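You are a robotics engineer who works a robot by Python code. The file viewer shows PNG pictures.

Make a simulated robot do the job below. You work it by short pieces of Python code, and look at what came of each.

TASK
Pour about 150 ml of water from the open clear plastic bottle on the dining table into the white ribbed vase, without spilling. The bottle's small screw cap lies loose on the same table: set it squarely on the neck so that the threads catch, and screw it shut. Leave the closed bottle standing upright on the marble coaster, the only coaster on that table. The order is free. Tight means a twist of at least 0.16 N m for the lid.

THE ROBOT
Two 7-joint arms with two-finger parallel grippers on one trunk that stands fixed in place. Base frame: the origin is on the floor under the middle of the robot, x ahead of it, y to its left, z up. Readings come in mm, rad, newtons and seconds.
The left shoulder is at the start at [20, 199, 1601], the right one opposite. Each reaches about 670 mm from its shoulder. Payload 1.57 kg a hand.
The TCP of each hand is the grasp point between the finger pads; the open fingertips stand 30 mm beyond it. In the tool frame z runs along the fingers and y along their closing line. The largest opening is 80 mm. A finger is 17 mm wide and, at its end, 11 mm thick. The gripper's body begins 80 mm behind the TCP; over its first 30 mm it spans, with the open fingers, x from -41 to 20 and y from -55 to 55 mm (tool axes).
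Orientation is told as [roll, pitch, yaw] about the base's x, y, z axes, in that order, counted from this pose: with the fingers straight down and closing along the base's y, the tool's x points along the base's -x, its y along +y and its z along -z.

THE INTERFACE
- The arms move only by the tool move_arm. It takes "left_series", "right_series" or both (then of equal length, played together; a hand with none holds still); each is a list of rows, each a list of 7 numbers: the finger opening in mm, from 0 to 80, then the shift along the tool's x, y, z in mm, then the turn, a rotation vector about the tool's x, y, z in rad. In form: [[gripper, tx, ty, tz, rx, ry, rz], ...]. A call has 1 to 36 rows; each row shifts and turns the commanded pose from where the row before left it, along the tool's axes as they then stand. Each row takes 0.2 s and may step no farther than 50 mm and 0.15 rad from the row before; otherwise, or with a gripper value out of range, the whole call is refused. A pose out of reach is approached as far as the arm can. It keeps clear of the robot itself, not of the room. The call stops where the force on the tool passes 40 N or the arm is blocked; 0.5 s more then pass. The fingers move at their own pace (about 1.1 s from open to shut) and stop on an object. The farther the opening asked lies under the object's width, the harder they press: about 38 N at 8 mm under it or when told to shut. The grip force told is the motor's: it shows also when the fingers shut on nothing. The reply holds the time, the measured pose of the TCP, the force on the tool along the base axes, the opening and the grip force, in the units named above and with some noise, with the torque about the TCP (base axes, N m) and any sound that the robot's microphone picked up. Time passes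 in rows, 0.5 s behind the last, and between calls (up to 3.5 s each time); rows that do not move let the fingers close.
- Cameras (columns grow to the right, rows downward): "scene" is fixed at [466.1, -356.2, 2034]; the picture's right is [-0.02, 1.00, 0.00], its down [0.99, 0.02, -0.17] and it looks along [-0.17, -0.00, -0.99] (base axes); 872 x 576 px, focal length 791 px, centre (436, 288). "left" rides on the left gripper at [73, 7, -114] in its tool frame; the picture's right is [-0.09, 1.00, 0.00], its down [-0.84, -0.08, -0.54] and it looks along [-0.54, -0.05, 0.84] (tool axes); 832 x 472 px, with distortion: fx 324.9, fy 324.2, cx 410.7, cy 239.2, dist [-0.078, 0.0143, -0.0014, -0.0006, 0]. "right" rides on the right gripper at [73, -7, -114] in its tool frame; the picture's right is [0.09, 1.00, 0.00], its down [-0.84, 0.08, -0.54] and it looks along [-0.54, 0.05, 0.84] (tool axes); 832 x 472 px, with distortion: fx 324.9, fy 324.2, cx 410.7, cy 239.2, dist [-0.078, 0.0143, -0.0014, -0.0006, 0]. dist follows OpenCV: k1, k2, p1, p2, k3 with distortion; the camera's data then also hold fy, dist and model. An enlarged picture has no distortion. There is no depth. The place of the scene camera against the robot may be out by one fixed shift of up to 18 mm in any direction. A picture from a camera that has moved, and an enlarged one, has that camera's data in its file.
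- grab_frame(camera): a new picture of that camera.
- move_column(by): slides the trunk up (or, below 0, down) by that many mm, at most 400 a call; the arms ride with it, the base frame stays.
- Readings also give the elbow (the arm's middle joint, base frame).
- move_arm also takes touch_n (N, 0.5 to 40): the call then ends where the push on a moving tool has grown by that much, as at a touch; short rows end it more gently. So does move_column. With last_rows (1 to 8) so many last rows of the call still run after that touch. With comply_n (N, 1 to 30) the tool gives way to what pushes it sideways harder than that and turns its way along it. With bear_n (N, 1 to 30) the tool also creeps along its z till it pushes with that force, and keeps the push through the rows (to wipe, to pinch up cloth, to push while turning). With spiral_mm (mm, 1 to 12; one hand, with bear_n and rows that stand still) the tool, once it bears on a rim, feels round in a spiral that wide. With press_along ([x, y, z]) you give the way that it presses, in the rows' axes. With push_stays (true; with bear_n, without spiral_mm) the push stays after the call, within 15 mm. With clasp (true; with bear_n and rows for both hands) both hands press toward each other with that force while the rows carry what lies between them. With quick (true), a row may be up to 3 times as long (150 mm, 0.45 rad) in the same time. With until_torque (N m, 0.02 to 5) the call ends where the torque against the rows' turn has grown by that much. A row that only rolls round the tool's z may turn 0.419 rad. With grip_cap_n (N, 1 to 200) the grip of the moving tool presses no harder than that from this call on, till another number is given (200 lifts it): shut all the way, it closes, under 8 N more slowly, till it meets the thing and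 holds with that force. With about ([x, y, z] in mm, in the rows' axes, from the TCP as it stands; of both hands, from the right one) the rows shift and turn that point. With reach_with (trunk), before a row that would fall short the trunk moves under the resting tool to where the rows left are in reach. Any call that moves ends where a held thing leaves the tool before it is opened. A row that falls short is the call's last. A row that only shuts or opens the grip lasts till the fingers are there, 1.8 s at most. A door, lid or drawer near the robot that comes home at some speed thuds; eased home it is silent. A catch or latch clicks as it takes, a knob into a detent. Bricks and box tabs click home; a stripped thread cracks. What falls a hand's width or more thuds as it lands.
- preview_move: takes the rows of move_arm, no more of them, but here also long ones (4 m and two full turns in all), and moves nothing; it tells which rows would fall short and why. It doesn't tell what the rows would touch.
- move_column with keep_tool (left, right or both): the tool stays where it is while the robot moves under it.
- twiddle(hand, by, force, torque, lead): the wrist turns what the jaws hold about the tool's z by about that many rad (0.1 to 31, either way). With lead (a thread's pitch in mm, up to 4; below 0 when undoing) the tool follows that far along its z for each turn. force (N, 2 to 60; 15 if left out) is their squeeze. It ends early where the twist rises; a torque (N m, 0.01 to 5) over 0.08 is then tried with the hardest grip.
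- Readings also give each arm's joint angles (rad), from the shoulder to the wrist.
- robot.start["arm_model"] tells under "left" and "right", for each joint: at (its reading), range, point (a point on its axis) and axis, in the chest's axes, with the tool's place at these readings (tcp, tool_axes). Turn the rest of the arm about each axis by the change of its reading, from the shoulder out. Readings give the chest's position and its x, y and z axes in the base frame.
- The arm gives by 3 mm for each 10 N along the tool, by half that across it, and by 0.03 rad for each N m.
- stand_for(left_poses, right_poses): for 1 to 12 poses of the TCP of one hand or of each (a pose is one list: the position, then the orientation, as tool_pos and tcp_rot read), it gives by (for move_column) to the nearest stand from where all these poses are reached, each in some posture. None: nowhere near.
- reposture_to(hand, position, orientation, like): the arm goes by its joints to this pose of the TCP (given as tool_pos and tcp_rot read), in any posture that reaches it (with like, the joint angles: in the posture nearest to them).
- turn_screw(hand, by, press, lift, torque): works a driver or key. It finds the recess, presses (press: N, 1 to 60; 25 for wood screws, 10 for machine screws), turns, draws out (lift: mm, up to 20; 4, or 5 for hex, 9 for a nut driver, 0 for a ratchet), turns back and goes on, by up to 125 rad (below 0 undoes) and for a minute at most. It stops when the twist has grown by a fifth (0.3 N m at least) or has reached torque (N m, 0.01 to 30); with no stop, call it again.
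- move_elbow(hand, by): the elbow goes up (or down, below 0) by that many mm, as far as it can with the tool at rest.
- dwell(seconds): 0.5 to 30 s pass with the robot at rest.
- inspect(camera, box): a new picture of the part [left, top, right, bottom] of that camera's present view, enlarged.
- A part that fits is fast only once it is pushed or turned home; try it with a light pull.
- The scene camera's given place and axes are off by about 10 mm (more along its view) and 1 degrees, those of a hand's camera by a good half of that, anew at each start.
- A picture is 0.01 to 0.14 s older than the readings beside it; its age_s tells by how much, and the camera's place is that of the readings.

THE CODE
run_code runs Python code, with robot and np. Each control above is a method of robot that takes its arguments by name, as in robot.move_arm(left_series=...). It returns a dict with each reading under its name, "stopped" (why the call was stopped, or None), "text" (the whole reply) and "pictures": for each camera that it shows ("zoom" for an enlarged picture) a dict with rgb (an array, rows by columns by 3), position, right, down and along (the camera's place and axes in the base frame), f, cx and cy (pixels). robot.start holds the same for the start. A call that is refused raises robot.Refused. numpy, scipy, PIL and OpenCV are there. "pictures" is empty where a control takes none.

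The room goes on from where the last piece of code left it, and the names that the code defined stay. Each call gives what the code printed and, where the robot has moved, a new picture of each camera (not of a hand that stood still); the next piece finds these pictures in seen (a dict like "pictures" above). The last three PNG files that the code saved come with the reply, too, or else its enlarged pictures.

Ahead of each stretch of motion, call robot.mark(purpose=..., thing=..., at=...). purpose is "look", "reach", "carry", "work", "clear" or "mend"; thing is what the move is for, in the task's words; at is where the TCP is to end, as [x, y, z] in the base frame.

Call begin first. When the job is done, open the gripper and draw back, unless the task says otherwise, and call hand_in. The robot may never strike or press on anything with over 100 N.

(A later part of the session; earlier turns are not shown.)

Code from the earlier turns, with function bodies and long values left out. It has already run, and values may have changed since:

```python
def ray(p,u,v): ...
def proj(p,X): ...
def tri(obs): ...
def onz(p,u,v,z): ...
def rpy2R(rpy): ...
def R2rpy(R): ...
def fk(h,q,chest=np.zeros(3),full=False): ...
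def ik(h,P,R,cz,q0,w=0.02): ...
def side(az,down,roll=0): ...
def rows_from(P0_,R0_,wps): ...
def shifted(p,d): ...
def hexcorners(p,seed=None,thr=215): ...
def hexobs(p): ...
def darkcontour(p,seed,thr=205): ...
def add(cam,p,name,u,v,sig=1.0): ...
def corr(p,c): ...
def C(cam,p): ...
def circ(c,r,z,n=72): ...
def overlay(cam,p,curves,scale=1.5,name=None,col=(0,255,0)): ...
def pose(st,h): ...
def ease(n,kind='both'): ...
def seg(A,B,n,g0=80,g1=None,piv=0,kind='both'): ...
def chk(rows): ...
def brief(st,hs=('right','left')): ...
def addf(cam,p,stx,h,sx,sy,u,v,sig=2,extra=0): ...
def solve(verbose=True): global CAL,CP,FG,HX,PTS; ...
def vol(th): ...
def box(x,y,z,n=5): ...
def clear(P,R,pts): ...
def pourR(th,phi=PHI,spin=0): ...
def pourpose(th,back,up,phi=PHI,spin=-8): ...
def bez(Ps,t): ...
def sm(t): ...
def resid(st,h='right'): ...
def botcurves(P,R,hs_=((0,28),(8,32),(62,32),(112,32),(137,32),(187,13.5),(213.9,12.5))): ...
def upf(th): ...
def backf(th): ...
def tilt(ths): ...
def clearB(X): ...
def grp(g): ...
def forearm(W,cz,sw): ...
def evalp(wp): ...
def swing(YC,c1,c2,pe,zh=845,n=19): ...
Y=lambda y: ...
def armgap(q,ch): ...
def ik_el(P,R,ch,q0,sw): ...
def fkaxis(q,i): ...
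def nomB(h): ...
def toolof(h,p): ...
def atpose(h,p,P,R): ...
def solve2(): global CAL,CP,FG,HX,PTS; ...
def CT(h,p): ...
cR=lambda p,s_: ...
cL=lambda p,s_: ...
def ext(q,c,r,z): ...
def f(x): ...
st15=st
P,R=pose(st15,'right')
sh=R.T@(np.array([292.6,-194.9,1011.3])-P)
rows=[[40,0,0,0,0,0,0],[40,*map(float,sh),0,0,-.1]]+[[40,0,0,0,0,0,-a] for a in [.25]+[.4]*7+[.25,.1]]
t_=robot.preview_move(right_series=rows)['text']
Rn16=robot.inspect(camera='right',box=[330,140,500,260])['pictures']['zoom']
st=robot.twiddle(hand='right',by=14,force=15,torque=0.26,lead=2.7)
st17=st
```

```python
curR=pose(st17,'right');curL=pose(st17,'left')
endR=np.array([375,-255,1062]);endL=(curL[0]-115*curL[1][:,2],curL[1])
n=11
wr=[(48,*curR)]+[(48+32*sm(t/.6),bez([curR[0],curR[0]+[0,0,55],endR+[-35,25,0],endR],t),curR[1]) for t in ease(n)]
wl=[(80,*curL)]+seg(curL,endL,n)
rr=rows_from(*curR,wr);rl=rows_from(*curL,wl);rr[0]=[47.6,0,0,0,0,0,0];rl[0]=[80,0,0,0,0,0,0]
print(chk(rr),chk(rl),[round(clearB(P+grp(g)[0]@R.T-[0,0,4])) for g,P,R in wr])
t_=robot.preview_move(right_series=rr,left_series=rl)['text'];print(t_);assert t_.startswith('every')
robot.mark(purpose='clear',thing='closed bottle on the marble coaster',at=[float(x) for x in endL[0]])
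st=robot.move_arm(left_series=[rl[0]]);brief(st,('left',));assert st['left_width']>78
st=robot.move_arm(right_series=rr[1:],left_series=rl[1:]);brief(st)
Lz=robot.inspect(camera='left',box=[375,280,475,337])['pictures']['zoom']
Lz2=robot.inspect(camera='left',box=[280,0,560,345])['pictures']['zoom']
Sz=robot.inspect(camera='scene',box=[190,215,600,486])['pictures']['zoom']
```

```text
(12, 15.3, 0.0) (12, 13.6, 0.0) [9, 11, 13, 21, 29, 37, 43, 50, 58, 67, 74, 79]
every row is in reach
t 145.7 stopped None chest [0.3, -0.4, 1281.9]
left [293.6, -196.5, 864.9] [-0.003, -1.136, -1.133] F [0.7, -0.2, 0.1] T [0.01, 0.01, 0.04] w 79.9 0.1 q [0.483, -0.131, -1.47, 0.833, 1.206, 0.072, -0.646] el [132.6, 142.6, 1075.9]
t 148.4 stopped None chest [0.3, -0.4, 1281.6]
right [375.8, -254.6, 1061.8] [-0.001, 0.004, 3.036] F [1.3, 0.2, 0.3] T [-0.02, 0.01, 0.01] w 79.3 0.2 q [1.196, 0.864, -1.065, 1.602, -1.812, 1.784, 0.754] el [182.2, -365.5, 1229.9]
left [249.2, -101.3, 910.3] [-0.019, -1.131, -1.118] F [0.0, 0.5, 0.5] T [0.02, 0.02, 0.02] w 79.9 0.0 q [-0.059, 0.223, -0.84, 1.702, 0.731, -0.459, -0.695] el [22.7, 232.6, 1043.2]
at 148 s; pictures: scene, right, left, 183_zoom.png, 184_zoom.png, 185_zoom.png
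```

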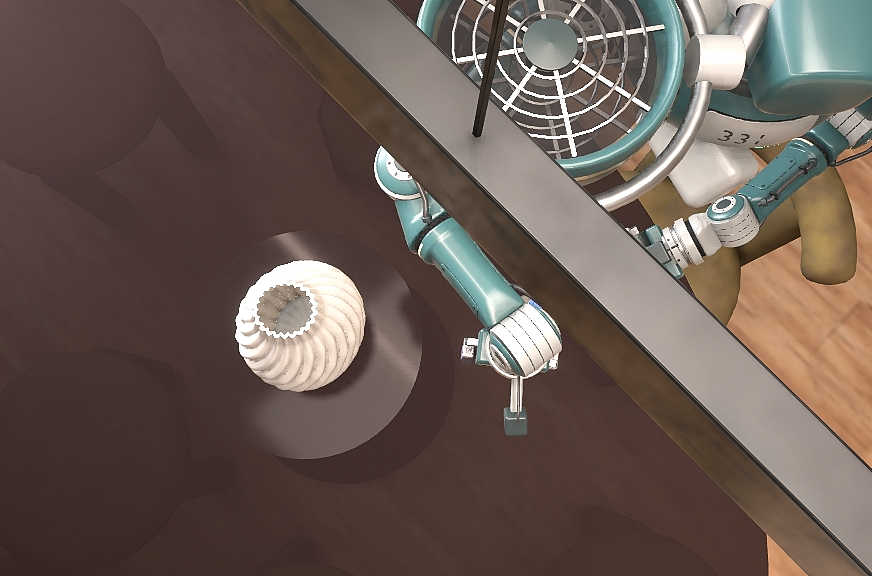

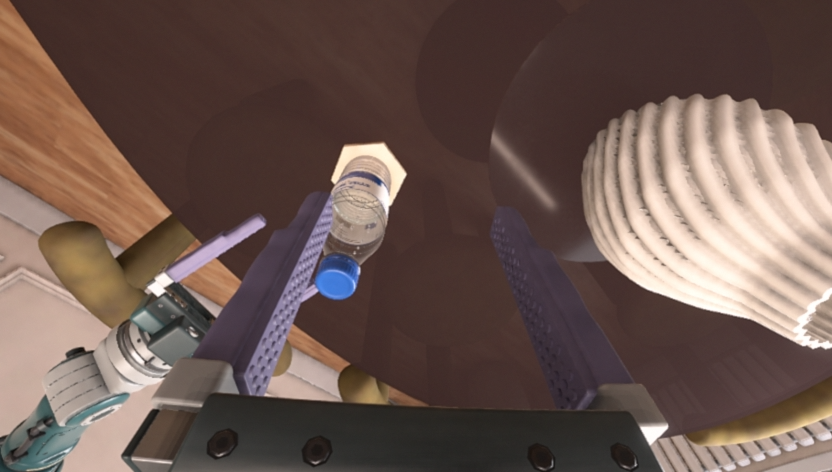

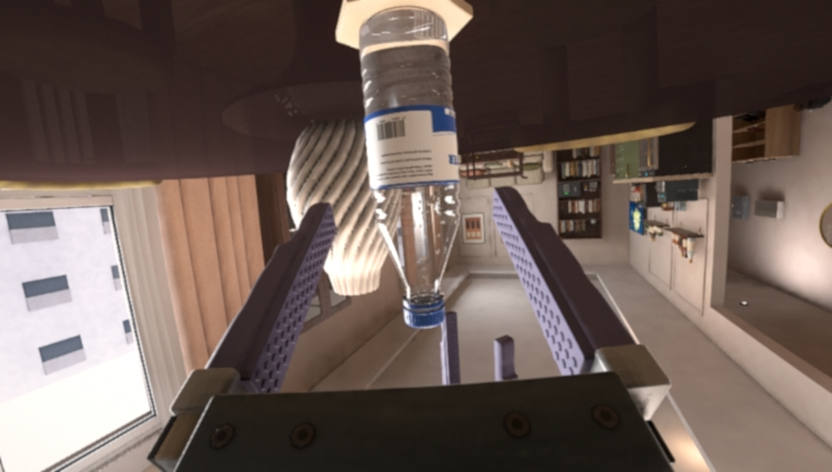

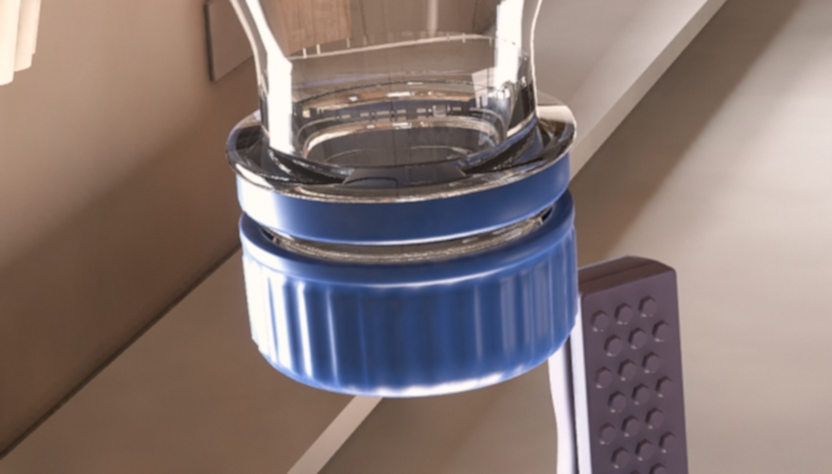

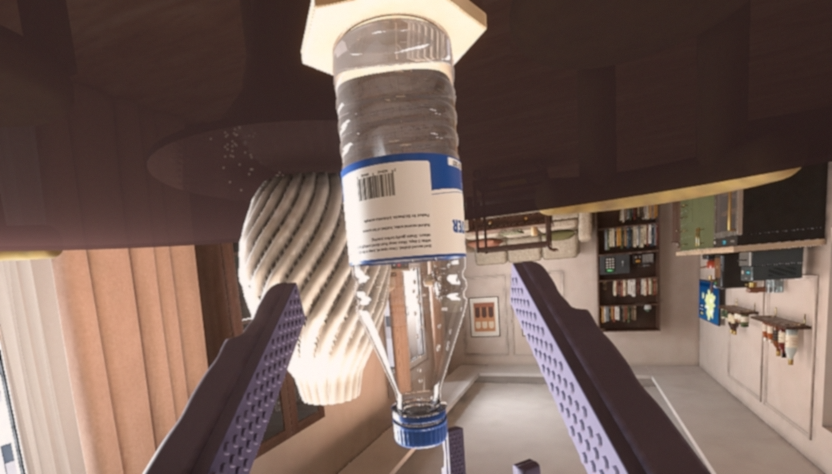

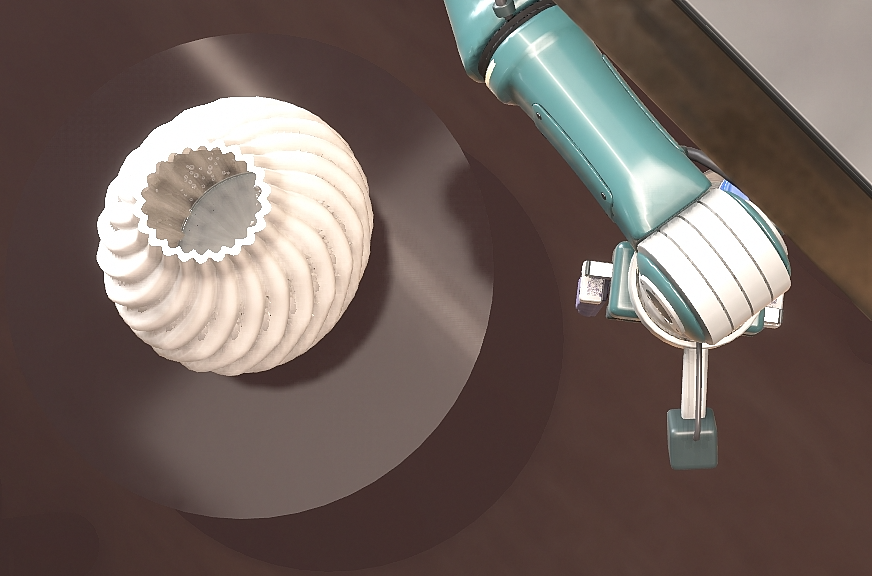

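Request:
hand_in()

```text
Handed in.
```

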